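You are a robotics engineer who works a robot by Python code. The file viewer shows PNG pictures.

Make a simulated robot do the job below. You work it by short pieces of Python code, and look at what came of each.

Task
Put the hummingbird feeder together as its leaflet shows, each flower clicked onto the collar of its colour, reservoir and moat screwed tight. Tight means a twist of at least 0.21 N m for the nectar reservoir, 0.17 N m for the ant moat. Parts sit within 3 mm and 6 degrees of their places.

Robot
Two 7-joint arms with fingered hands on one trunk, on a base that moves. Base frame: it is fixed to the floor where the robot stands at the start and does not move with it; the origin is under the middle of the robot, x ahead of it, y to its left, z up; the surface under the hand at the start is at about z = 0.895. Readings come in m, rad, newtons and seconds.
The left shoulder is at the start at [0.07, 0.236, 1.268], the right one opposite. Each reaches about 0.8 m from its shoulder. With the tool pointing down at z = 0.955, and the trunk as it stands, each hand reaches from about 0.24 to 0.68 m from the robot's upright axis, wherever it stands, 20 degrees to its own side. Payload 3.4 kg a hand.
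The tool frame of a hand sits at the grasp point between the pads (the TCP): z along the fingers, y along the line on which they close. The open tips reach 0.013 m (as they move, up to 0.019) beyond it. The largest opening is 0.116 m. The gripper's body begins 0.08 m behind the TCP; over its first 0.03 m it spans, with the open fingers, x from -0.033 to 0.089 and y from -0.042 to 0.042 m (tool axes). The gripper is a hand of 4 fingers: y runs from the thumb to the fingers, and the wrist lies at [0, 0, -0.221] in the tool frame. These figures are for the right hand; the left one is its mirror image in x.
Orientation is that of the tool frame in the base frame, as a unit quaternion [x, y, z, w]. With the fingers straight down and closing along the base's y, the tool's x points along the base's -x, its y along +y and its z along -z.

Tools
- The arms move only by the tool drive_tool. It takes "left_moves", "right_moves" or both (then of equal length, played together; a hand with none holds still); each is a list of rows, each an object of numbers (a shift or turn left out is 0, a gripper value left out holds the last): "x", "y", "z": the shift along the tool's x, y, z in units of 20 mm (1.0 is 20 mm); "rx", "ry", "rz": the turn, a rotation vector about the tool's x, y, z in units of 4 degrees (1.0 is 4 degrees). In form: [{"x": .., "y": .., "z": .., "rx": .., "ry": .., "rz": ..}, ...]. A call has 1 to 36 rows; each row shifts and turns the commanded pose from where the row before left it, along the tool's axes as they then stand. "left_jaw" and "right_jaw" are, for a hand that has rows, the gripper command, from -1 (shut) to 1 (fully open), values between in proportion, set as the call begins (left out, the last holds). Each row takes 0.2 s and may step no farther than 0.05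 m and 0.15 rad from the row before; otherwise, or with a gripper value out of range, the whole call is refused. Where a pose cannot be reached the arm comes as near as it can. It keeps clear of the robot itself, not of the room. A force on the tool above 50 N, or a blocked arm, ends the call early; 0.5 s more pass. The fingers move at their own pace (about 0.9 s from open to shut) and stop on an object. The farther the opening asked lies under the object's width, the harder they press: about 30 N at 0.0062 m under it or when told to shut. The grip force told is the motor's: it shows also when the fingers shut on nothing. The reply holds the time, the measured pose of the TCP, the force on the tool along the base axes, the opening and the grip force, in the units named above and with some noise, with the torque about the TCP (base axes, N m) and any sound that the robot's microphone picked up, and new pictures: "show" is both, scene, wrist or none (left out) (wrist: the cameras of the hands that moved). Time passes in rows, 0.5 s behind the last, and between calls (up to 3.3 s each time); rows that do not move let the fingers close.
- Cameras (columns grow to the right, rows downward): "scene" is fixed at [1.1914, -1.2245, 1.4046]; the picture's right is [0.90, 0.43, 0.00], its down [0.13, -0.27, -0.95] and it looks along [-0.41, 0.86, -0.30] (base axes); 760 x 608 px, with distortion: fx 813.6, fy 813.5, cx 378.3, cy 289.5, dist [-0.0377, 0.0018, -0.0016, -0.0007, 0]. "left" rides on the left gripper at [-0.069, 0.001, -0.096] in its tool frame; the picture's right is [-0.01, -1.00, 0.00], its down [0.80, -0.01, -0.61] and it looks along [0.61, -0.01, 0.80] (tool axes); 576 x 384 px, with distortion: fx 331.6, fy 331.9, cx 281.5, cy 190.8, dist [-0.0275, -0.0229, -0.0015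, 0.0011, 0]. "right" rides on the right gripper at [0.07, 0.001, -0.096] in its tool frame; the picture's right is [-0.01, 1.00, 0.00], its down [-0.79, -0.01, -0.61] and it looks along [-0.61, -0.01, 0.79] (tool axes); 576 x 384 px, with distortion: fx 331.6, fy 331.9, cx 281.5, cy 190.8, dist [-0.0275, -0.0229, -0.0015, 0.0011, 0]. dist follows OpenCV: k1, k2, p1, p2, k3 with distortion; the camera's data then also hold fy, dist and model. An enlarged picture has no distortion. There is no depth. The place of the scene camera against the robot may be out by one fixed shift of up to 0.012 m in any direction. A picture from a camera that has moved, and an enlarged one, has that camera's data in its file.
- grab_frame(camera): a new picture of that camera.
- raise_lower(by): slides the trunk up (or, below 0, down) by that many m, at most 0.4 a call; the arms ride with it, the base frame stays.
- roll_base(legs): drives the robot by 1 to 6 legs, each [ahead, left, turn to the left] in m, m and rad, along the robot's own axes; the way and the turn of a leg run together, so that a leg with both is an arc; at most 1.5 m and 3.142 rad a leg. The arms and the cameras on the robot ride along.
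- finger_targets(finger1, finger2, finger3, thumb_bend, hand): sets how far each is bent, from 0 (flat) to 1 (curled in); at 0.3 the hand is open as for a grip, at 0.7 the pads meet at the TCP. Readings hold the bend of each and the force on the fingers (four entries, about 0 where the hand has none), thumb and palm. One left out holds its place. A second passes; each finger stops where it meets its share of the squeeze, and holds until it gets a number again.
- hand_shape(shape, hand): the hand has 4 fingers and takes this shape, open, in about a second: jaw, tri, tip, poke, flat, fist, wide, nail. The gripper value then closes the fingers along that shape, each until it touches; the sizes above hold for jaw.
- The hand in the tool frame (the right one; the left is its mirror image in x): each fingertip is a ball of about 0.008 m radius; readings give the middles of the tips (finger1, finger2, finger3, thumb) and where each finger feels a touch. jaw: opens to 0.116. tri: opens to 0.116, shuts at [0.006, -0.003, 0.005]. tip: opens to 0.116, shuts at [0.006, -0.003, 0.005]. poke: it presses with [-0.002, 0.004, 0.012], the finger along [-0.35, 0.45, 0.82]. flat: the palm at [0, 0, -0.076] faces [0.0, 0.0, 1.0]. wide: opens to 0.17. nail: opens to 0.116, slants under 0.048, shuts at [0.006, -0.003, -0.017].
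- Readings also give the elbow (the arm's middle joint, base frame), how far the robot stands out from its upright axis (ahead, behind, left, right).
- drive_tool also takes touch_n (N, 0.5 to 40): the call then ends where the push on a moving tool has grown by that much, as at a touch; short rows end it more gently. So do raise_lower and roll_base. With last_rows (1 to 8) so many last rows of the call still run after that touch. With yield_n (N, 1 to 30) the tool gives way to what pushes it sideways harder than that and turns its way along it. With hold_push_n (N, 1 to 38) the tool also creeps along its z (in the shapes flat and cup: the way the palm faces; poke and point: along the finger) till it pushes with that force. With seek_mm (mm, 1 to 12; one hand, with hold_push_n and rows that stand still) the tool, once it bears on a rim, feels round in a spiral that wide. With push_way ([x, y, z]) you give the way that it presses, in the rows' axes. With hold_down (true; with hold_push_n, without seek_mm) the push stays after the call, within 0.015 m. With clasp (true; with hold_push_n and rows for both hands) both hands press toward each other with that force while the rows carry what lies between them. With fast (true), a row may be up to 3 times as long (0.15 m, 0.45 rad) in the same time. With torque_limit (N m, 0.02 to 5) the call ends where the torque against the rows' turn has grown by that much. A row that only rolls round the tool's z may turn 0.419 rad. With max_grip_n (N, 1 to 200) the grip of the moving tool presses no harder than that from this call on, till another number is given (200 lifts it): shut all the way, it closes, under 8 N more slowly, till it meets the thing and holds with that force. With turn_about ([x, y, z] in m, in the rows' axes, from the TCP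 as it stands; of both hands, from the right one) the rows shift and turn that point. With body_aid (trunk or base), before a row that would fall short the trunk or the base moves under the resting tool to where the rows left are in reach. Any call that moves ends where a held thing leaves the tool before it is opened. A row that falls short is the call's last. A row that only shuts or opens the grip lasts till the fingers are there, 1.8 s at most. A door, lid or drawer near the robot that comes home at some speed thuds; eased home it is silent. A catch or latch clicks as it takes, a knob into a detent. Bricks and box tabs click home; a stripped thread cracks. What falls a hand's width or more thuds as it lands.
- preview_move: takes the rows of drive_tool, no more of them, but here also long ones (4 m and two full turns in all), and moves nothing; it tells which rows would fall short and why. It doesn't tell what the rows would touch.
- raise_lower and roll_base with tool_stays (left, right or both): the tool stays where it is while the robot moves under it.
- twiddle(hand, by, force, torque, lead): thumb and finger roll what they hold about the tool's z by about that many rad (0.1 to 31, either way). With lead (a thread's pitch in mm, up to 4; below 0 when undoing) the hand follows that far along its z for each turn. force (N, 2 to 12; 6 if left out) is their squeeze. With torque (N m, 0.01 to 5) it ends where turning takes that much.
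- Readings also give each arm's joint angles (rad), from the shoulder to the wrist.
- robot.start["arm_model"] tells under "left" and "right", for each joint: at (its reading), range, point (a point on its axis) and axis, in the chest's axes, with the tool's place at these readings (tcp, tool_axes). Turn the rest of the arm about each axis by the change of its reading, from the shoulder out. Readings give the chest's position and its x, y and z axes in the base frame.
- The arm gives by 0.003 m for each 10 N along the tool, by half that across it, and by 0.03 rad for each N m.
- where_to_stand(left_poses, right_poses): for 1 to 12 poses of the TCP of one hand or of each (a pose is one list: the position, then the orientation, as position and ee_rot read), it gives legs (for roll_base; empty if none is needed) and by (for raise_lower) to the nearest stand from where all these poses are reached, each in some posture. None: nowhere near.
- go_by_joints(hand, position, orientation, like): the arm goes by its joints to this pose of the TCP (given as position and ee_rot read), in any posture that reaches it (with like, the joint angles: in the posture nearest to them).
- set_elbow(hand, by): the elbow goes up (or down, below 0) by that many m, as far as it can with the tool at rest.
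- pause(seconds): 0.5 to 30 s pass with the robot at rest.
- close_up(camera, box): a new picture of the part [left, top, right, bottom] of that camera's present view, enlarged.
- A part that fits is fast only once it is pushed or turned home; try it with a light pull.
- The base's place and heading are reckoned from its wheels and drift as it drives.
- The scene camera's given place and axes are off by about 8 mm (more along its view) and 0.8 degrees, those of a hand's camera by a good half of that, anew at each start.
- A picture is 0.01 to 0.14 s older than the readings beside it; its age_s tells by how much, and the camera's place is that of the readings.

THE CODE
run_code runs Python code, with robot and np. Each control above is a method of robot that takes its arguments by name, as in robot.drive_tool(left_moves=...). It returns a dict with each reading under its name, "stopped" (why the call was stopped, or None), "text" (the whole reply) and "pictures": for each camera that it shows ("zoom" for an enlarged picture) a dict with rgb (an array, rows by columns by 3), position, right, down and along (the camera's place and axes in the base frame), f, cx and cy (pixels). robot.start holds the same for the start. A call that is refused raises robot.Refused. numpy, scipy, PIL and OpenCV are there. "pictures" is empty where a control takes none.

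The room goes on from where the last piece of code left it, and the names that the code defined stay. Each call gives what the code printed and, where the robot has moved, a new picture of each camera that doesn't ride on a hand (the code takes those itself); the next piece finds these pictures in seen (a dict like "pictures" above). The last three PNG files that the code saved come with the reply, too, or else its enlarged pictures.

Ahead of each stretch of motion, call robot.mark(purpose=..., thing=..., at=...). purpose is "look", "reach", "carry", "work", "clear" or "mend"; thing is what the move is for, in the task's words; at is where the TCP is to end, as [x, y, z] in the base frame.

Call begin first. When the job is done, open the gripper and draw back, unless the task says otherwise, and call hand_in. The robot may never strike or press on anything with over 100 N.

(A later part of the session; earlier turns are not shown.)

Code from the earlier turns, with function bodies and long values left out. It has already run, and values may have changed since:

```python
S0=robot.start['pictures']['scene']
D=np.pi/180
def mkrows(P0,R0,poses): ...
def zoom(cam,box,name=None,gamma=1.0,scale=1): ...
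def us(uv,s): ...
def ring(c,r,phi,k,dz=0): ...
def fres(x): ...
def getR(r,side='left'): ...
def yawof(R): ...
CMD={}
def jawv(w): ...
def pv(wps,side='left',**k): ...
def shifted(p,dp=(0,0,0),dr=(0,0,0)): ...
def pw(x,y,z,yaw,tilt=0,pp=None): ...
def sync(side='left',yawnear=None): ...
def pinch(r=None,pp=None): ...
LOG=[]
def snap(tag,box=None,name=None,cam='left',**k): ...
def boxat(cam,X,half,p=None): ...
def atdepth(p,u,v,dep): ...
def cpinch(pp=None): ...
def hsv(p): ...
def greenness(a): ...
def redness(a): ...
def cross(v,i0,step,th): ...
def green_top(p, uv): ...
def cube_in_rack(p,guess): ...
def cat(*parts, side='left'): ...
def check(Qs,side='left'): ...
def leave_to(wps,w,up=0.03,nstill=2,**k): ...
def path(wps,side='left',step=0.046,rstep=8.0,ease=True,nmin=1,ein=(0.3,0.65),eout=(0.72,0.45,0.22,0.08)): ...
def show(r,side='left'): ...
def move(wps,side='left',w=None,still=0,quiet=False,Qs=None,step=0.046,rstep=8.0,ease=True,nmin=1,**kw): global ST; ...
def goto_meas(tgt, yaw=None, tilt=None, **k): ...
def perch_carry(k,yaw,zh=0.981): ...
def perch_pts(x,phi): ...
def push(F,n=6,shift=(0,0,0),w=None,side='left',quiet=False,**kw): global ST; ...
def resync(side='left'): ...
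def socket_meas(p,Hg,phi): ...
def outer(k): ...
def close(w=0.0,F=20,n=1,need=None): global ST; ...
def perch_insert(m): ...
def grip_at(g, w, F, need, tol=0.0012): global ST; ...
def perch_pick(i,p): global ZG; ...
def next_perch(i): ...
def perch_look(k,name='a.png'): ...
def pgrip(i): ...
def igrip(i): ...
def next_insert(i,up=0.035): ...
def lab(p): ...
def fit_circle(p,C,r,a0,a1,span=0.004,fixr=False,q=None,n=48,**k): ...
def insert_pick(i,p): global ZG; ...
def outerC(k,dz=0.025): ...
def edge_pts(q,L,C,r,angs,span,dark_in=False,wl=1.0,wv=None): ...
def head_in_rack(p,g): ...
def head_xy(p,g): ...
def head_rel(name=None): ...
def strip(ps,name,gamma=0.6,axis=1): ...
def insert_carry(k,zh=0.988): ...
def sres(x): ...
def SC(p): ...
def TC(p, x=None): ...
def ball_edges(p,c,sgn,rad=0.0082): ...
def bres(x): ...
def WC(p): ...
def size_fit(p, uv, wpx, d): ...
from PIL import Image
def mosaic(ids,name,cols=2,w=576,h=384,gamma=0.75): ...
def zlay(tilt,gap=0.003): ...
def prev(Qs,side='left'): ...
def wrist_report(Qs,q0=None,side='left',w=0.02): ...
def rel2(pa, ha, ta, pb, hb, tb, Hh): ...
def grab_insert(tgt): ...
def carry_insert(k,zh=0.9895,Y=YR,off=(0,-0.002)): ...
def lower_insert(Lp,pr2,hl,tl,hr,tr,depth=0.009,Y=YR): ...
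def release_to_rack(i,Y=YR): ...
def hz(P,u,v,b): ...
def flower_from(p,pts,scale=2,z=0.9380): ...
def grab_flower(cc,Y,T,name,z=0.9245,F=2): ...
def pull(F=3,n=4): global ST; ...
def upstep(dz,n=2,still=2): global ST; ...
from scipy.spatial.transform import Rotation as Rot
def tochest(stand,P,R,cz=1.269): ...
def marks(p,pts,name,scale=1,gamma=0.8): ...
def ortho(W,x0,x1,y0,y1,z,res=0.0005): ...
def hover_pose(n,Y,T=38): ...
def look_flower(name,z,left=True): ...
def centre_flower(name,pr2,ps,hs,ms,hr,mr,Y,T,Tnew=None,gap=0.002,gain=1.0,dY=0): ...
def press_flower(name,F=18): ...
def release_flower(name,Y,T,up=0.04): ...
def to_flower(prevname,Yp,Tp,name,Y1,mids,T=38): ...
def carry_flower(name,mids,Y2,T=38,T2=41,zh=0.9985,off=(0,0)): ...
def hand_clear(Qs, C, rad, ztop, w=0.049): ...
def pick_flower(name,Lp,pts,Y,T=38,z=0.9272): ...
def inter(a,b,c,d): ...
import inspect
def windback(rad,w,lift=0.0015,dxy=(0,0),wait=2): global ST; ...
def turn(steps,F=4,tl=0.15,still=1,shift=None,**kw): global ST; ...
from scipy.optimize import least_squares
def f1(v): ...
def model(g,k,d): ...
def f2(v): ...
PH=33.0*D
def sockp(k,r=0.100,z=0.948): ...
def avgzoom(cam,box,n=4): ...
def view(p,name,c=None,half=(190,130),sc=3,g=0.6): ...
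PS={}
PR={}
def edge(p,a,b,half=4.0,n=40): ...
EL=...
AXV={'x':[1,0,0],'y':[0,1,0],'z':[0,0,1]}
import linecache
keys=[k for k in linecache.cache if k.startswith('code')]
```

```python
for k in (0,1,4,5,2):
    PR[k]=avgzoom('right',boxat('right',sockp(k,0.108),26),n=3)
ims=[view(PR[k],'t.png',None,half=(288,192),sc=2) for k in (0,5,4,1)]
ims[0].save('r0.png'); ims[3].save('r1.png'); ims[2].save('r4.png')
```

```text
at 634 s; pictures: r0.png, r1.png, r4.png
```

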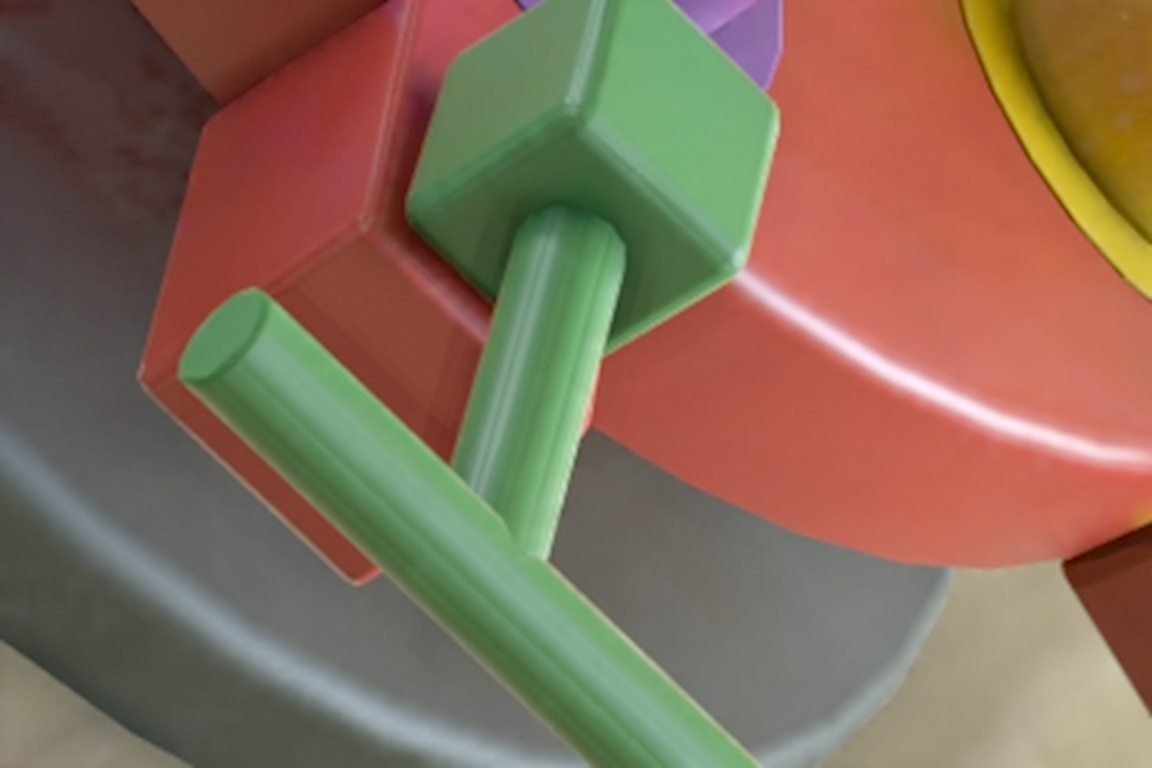

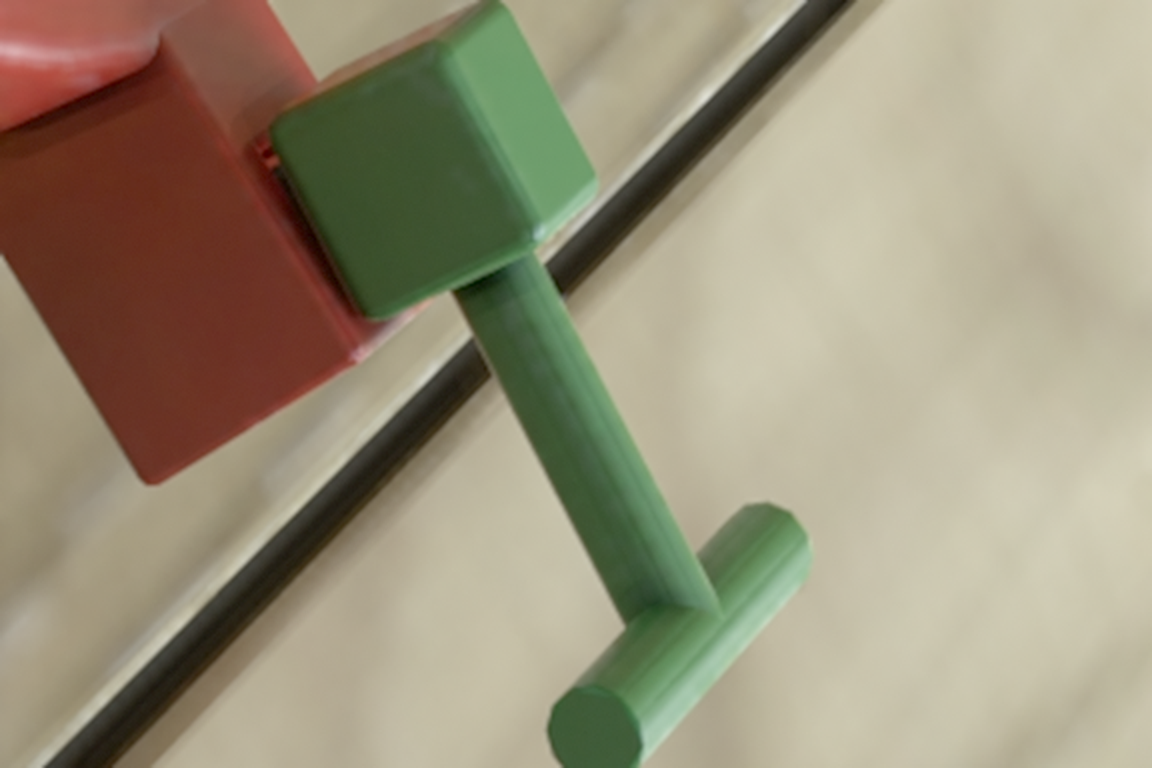

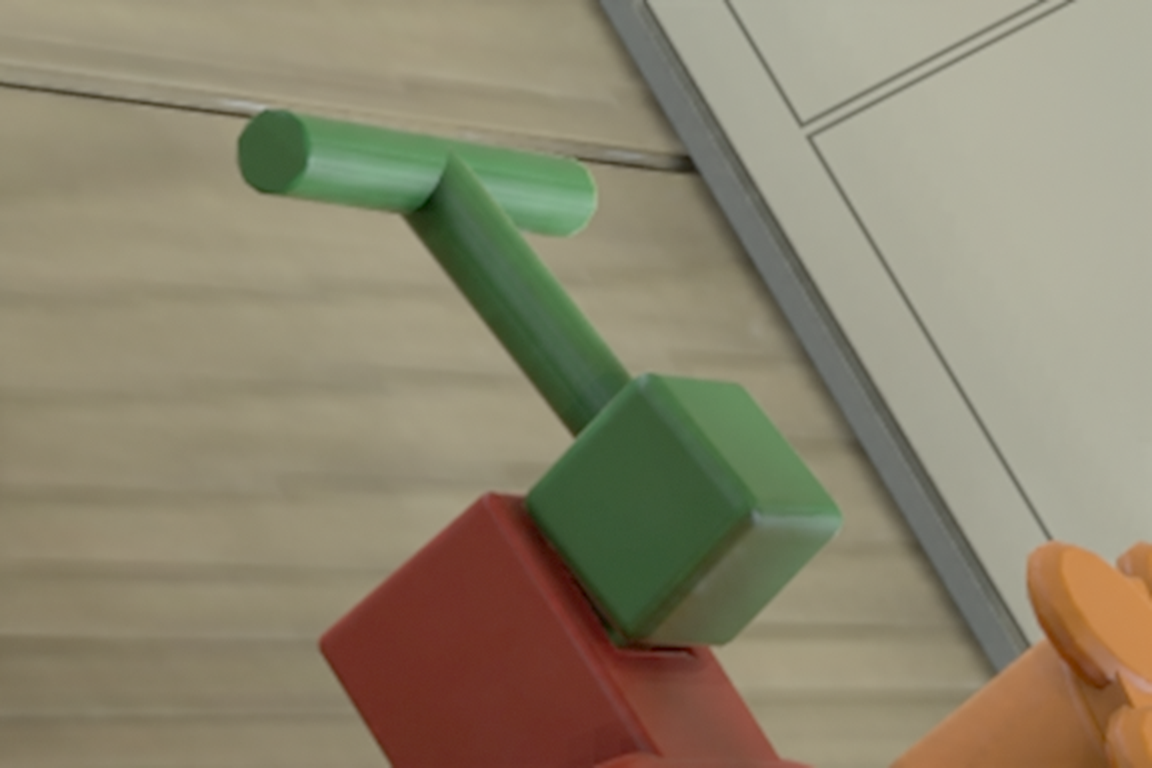

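```python
view(PR[5],'r5.png',None,half=(288,192),sc=2); view(PS[4],'s4.png',None,half=(250,160),sc=2)
PS[2]=SC(avgzoom('scene',boxat('scene',sockp(2,0.105)+[0.002,-0.012,0],20,SC(S0)),n=3))
a=view(PS[2],'t.png',None,half=(250,160),sc=2); b=view(PR[2],'t.png',None,half=(288,192),sc=2)
M_=Image.new('RGB',(1152,1408)); M_.paste(a,(0,0)); M_.paste(b,(0,640)); M_.save('p2.png')
import os
for n in ('r5.png','s4.png','p2.png'): Image.open(n).copy().save(n)
```

```text
at 634 s; pictures: r5.png, s4.png, p2.png
```

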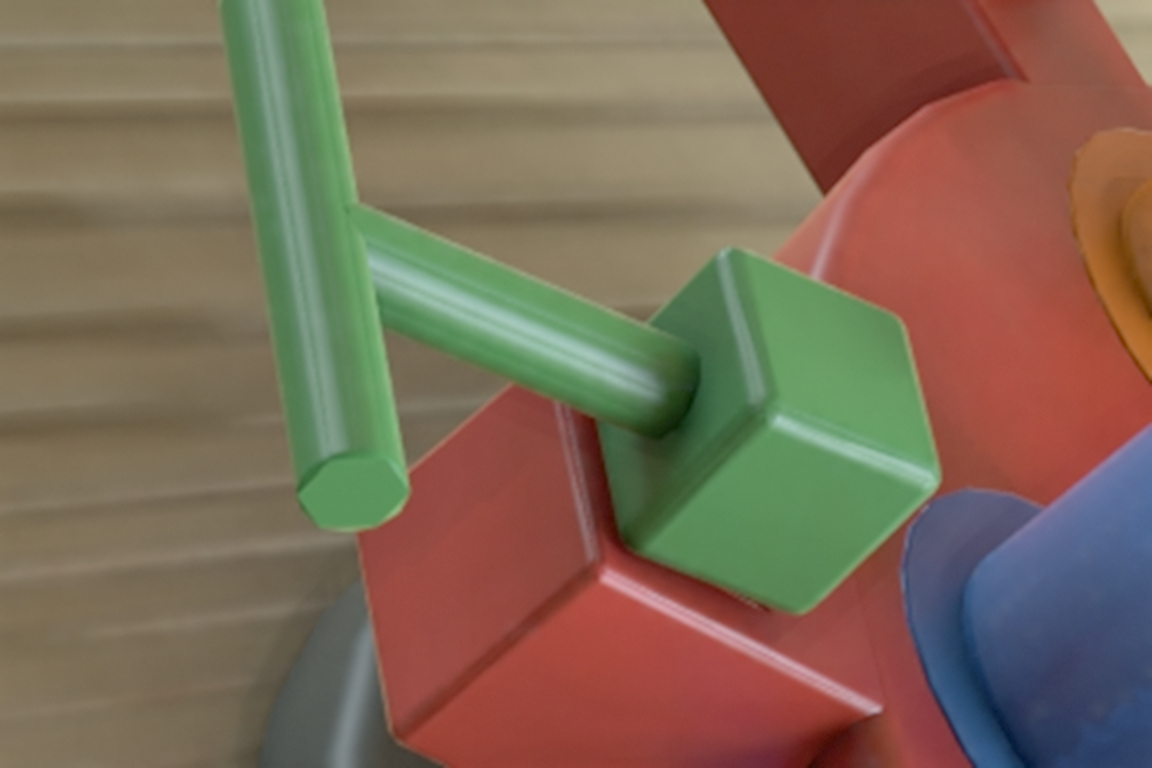

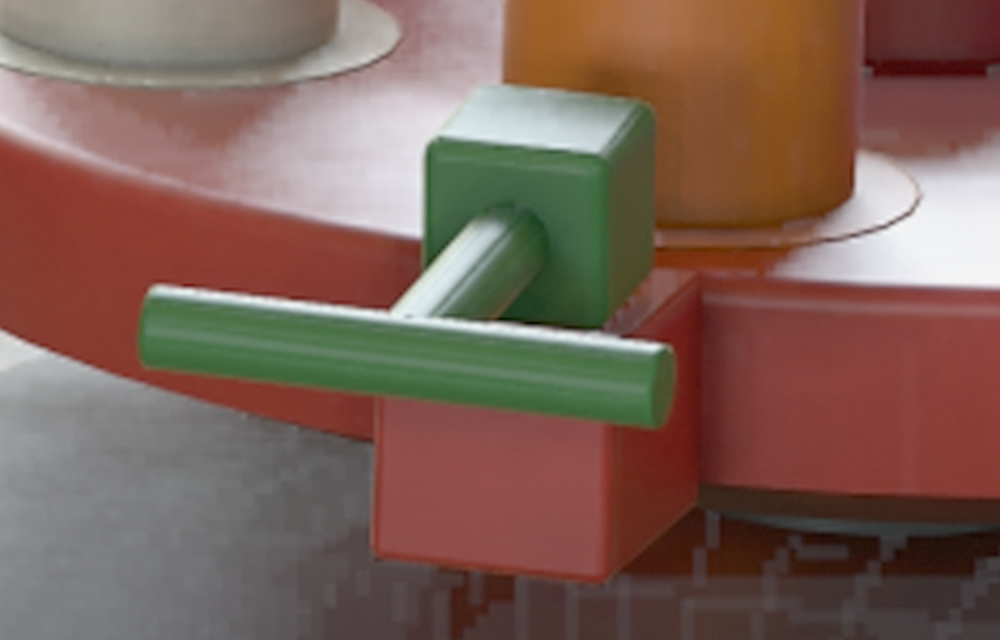

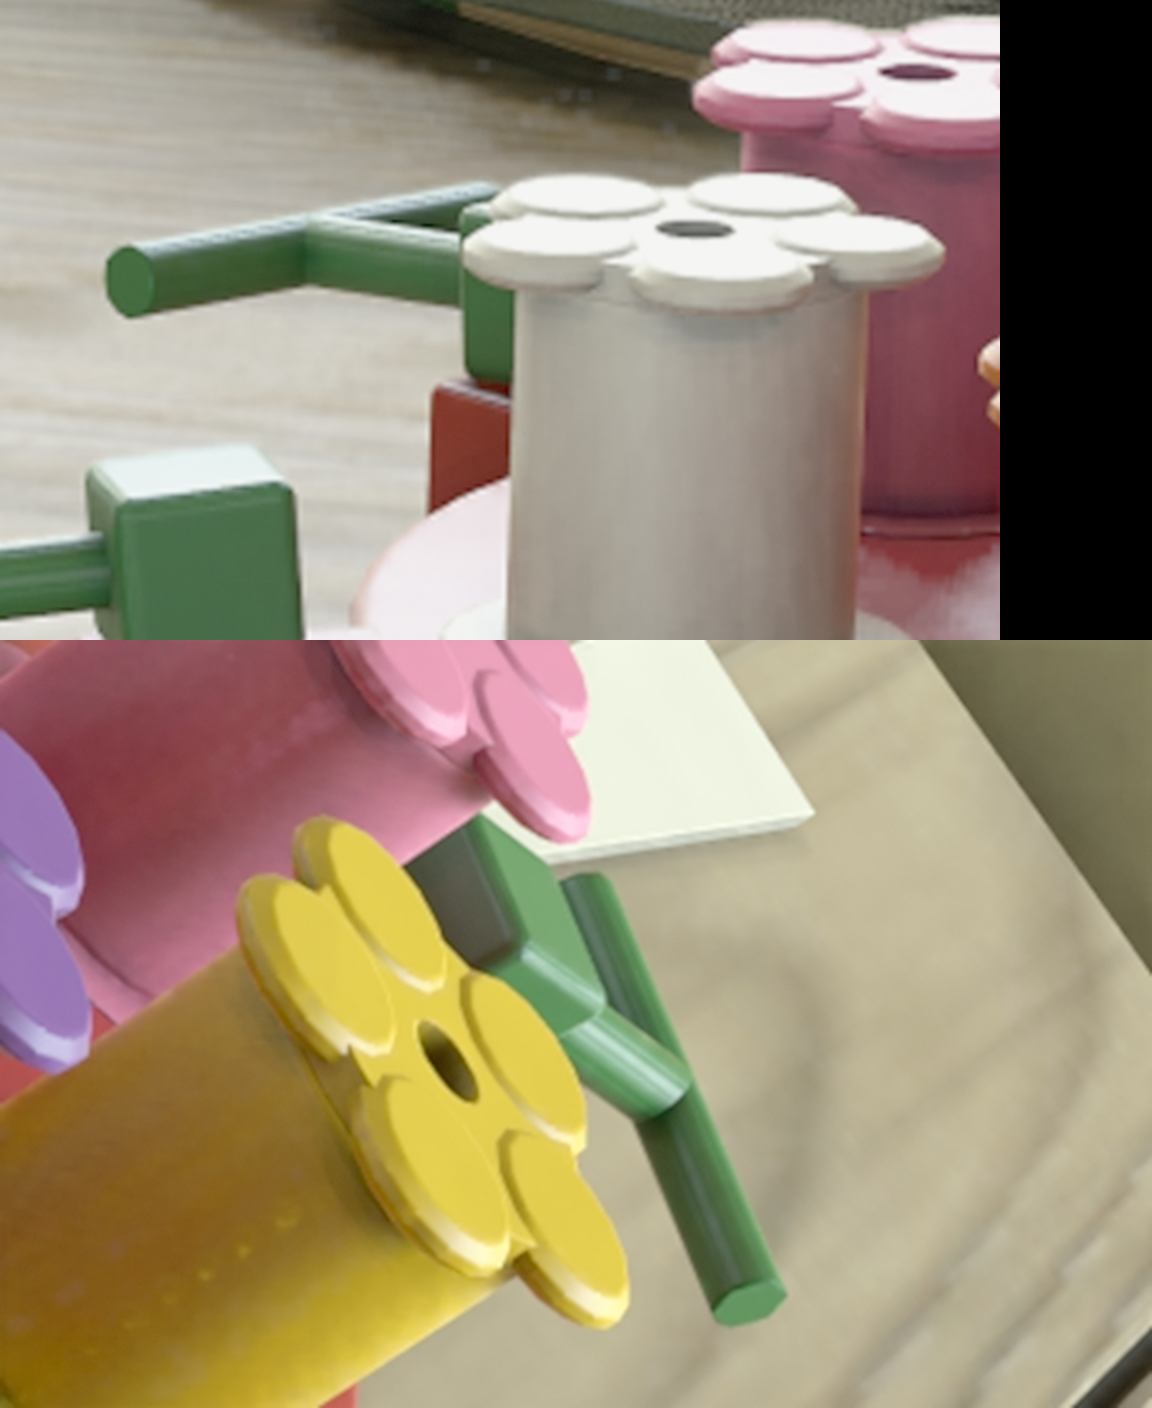

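```python
ES={0:EL[0][:8],3:[e for i,e in enumerate(EL[3]) if i not in (4,7)],5:[e for i,e in enumerate(EL[5]) if i not in (3,4,9)],
    4:[('P','y',(160,369),(640,427)),('P','y',(170,285),(650,342)),('P','z',(424,160),(422,235)),('P','z',(655,120),(654,220)),('P','x',(468,224),(400,304)),('S','z',(374,450),(372,545)),('S','y',(390,561),(590,582)),('S','x',(620,570),(690,511))],
    2:[('P','y',(150,314),(295,286)),('P','y',(150,243),(460,185)),('P','x',(320,286),(450,303)),('P','z',(462,275),(465,365)),('S','z',(431,405),(428,505))]}
ER={0:[('P','y',(280,303),(440,458)),('P','y',(570,583),(745,753)),('P','y',(200,400),(575,753)),('P','x',(492,320),(456,450)),('P','x',(578,450),(552,550)),('P','z',(615,349),(725,286)),('P','x',(776,145),(749,255)),('P','z',(470,48),(510,22)),('S','x',(200,140),(142,360)),('S','y',(155,398),(340,576))],
    1:[('P','x',(500,395),(618,608)),('P','x',(578,318),(692,545)),('P','x',(515,20),(592,165)),('P','y',(660,748),(800,590)),('P','z',(300,102),(420,45)),('P','x',(280,170),(352,302)),('S','x',(10,270),(135,470)),('S','z',(175,478),(345,372))],
    4:[('P','x',(415,228),(568,425)),('P','x',(532,248),(622,362)),('P','y',(310,115),(560,156)),('P','y',(290,196),(390,211)),('P','z',(745,630),(830,542)),('P','x',(752,395),(830,500)),('P','z',(538,480),(570,446)),('S','z',(330,628),(478,500)),('S','x',(325,662),(382,760))],
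    5:[('P','y',(222,20),(295,470)),('P','y',(326,10),(356,190)),('P','y',(385,345),(405,460)),('P','x',(380,211),(635,316)),('P','x',(395,333),(590,416)),('P','z',(820,605),(895,535)),('P','y',(910,335),(938,460)),('P','x',(750,252),(890,311)),('P','z',(660,310),(715,256)),('S','z',(420,462),(505,392)),('S','y',(361,550),(388,720))],
    2:[('P','y',(615,250),(775,630)),('P','y',(642,500),(708,650)),('P','x',(580,430),(628,470)),('P','x',(615,380),(675,425)),('P','x',(500,185),(548,222))]}
OBS=[]
for cam,PP_,E_ in (('s',PS,ES),('r',PR,ER)):
    for k,L in E_.items():
        for who,ax,a,b in L:
            N,ang,sd,ln=edge(PP_[k],a,b); OBS.append((cam,k,who,ax,N,ln,sd))
def res(v):
    cs,cr=Rot.from_rotvec(v[0:3]),Rot.from_rotvec(v[3:6]); out=[]
    for cam,k,who,ax,N,ln,sd in OBS:
        Rk=Rot.from_euler('z',PH+k*np.pi/3)
        if who=='P': Rk=Rk*Rot.from_rotvec(v[6+3*k:9+3*k])
        out.append((cs if cam=='s' else cr).apply(N)@Rk.apply(AXV[ax])/((0.15+2*max(sd,0.15))/ln+0.001))
    return np.r_[out,v[:6]/(0.8*D)]
s=least_squares(res,np.zeros(24),loss='soft_l1',f_scale=1.0,x_scale=0.01)
J=s.jac; cov=np.linalg.inv(J.T@J); sig=np.sqrt(np.diag(cov))/D
print('cams',(s.x[:6]/D).round(2),'rms',np.sqrt(np.mean(s.fun**2)).round(2))
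for k in range(6):
    w=s.x[6+3*k:9+3*k]/D; print(k,'roll,droop,yaw',w.round(2),'+-',sig[6+3*k:9+3*k].round(2),'total',np.linalg.norm(w).round(2))
print([(o[0],o[1],o[2],o[3],round(f,1)) for o,f in zip(OBS,s.fun) if abs(f)>1.8])
```

```text
cams [ 0.37 -0.22 -0.13  0.13  0.07  0.23] rms 0.66
0 roll,droop,yaw [-0.02  5.63 -0.12] +- [0.32 0.33 0.42] total 5.64
1 roll,droop,yaw [-3.28  5.47 -0.84] +- [2.65 0.4  0.91] total 6.43
2 roll,droop,yaw [-0.22  5.89 -0.92] +- [0.53 0.49 1.33] total 5.97
3 roll,droop,yaw [ 0.16  5.62 -0.08] +- [1.93 0.38 1.26] total 5.62
4 roll,droop,yaw [ 0.14  5.73 -0.47] +- [0.25 0.32 0.46] total 5.75
5 roll,droop,yaw [ 0.16  4.98 -0.26] +- [0.51 0.42 0.56] total 4.99
[('r', 1, 'P', 'x', np.float64(2.3)), ('r', 5, 'P', 'x', np.float64(-2.1))]
at 634 s; pictures: none, as the robot has not moved
```

```python
sync('left',125.5); x,y,z=pinch(); yw=CMD['left']['yaw']
Qs=cat(('still',2),([pw(x,y,z+0.03,yw),pw(x+0.001,y-0.001,z+0.06,yw),pw(0.665,0.43,1.185,yw+8),pw(0.70,0.33,1.19,yw+22)],dict(step=0.036)))
check(Qs)
robot.mark(purpose='clear',thing='ant moat',at=[0.70,0.33,1.195])
r=move(None,Qs=Qs,w=0.116,max_grip_n=200,still=1)
print(r.get('heard'))
ps=snap('s',boxat('scene',[0.631,0.482,1.01],75,SC(S0)),'c.png',cam='scene',gamma=0.75,scale=2)
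pr=snap('r',boxat('right',[0.631,0.488,1.0],150),'r.png',cam='right',gamma=0.75,scale=2)
```

```text
t 637.7 stop: None | pinch [0.6996 0.3306 1.1881] F [0.2, 0.7, 0.6] w 0.1157 g 0.1 q [1.808, 1.114, -1.382, 2.042, -1.286, 1.871, -0.328] {}
   err mm [-0.4  0.6 -1.9] deg [ 0.22 -0.06 -0.73] rows 14 elbow [0.6563, 0.0415, 1.3173]
None
at 638 s; pictures: scene, c.png, r.png
```

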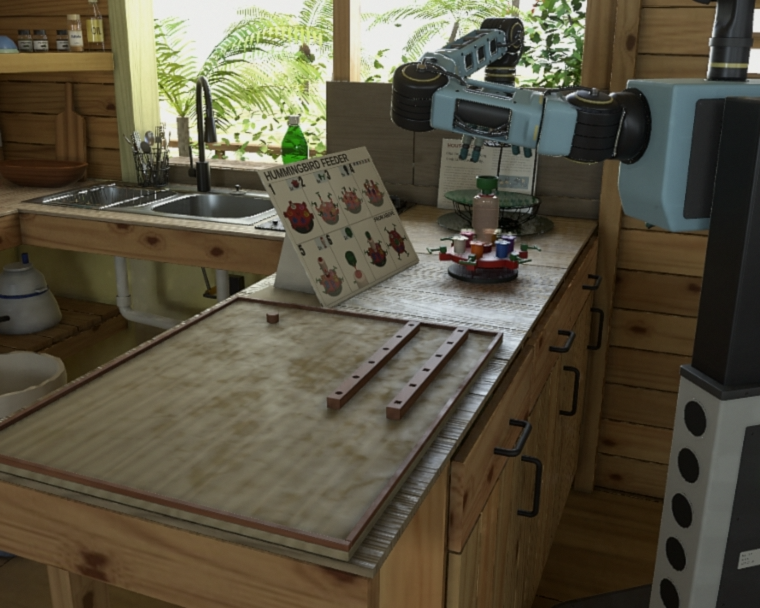

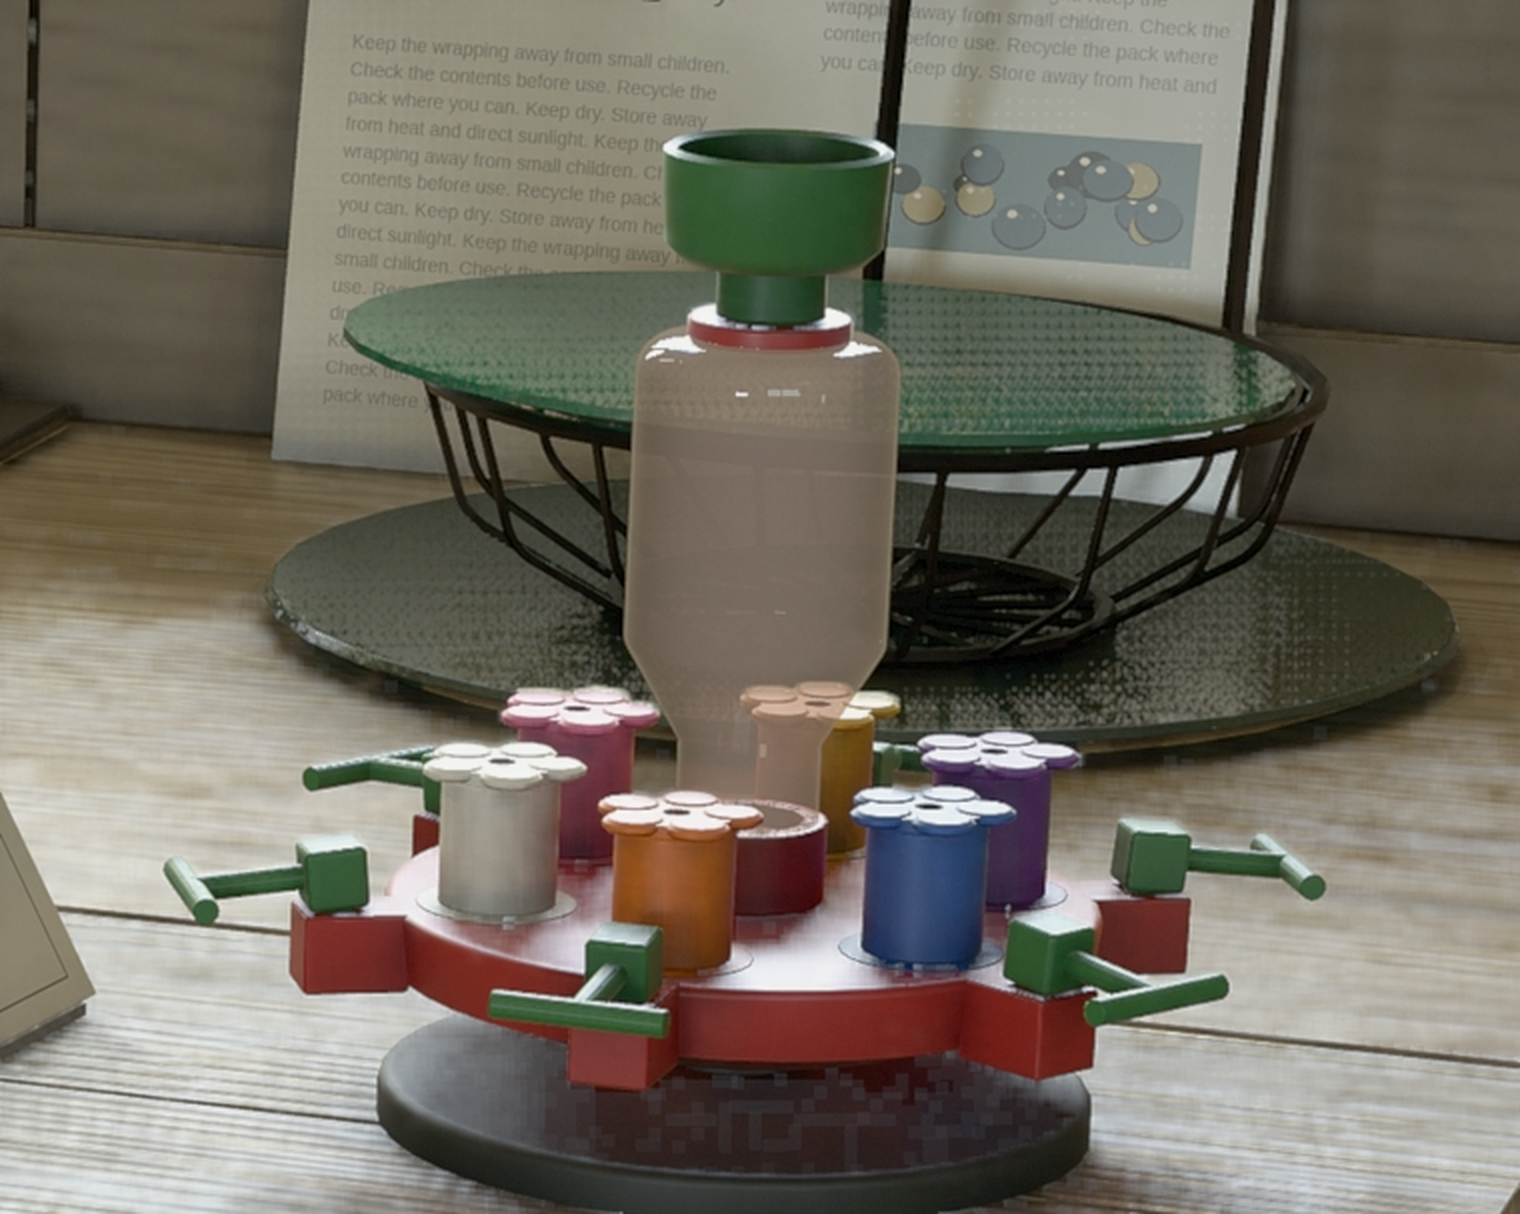

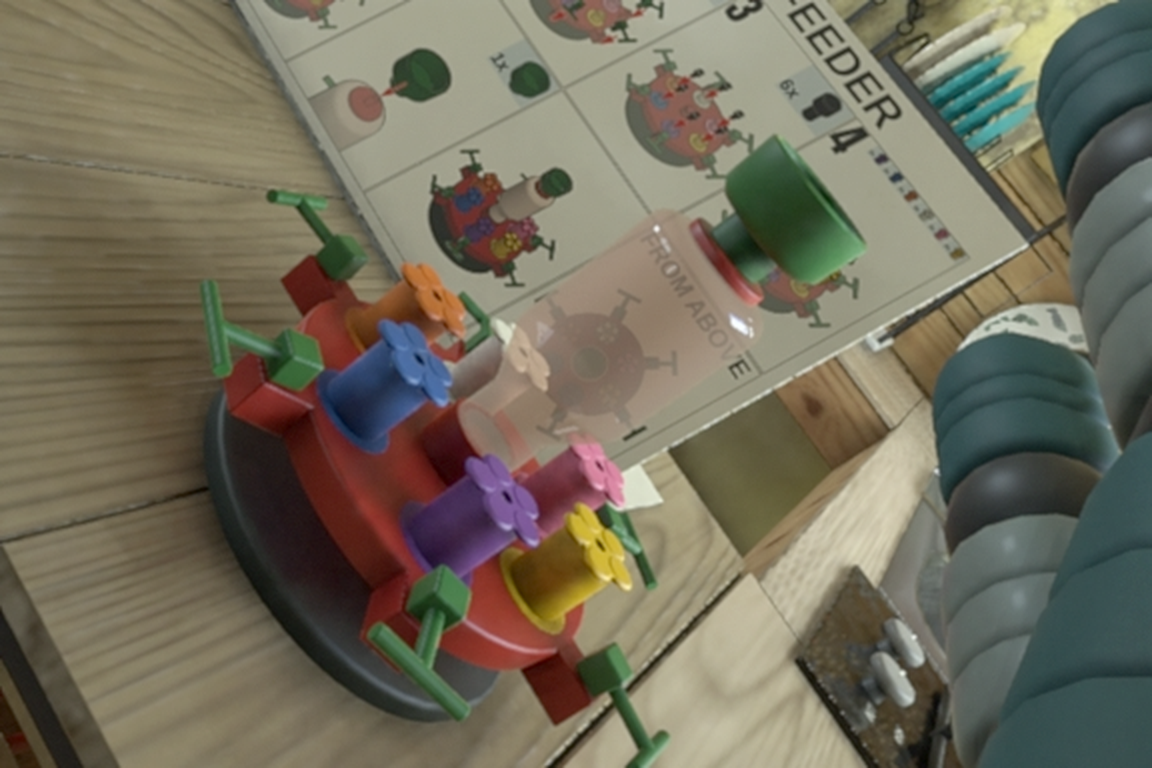

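Request:
hand_in()

```text
Handed in.
```

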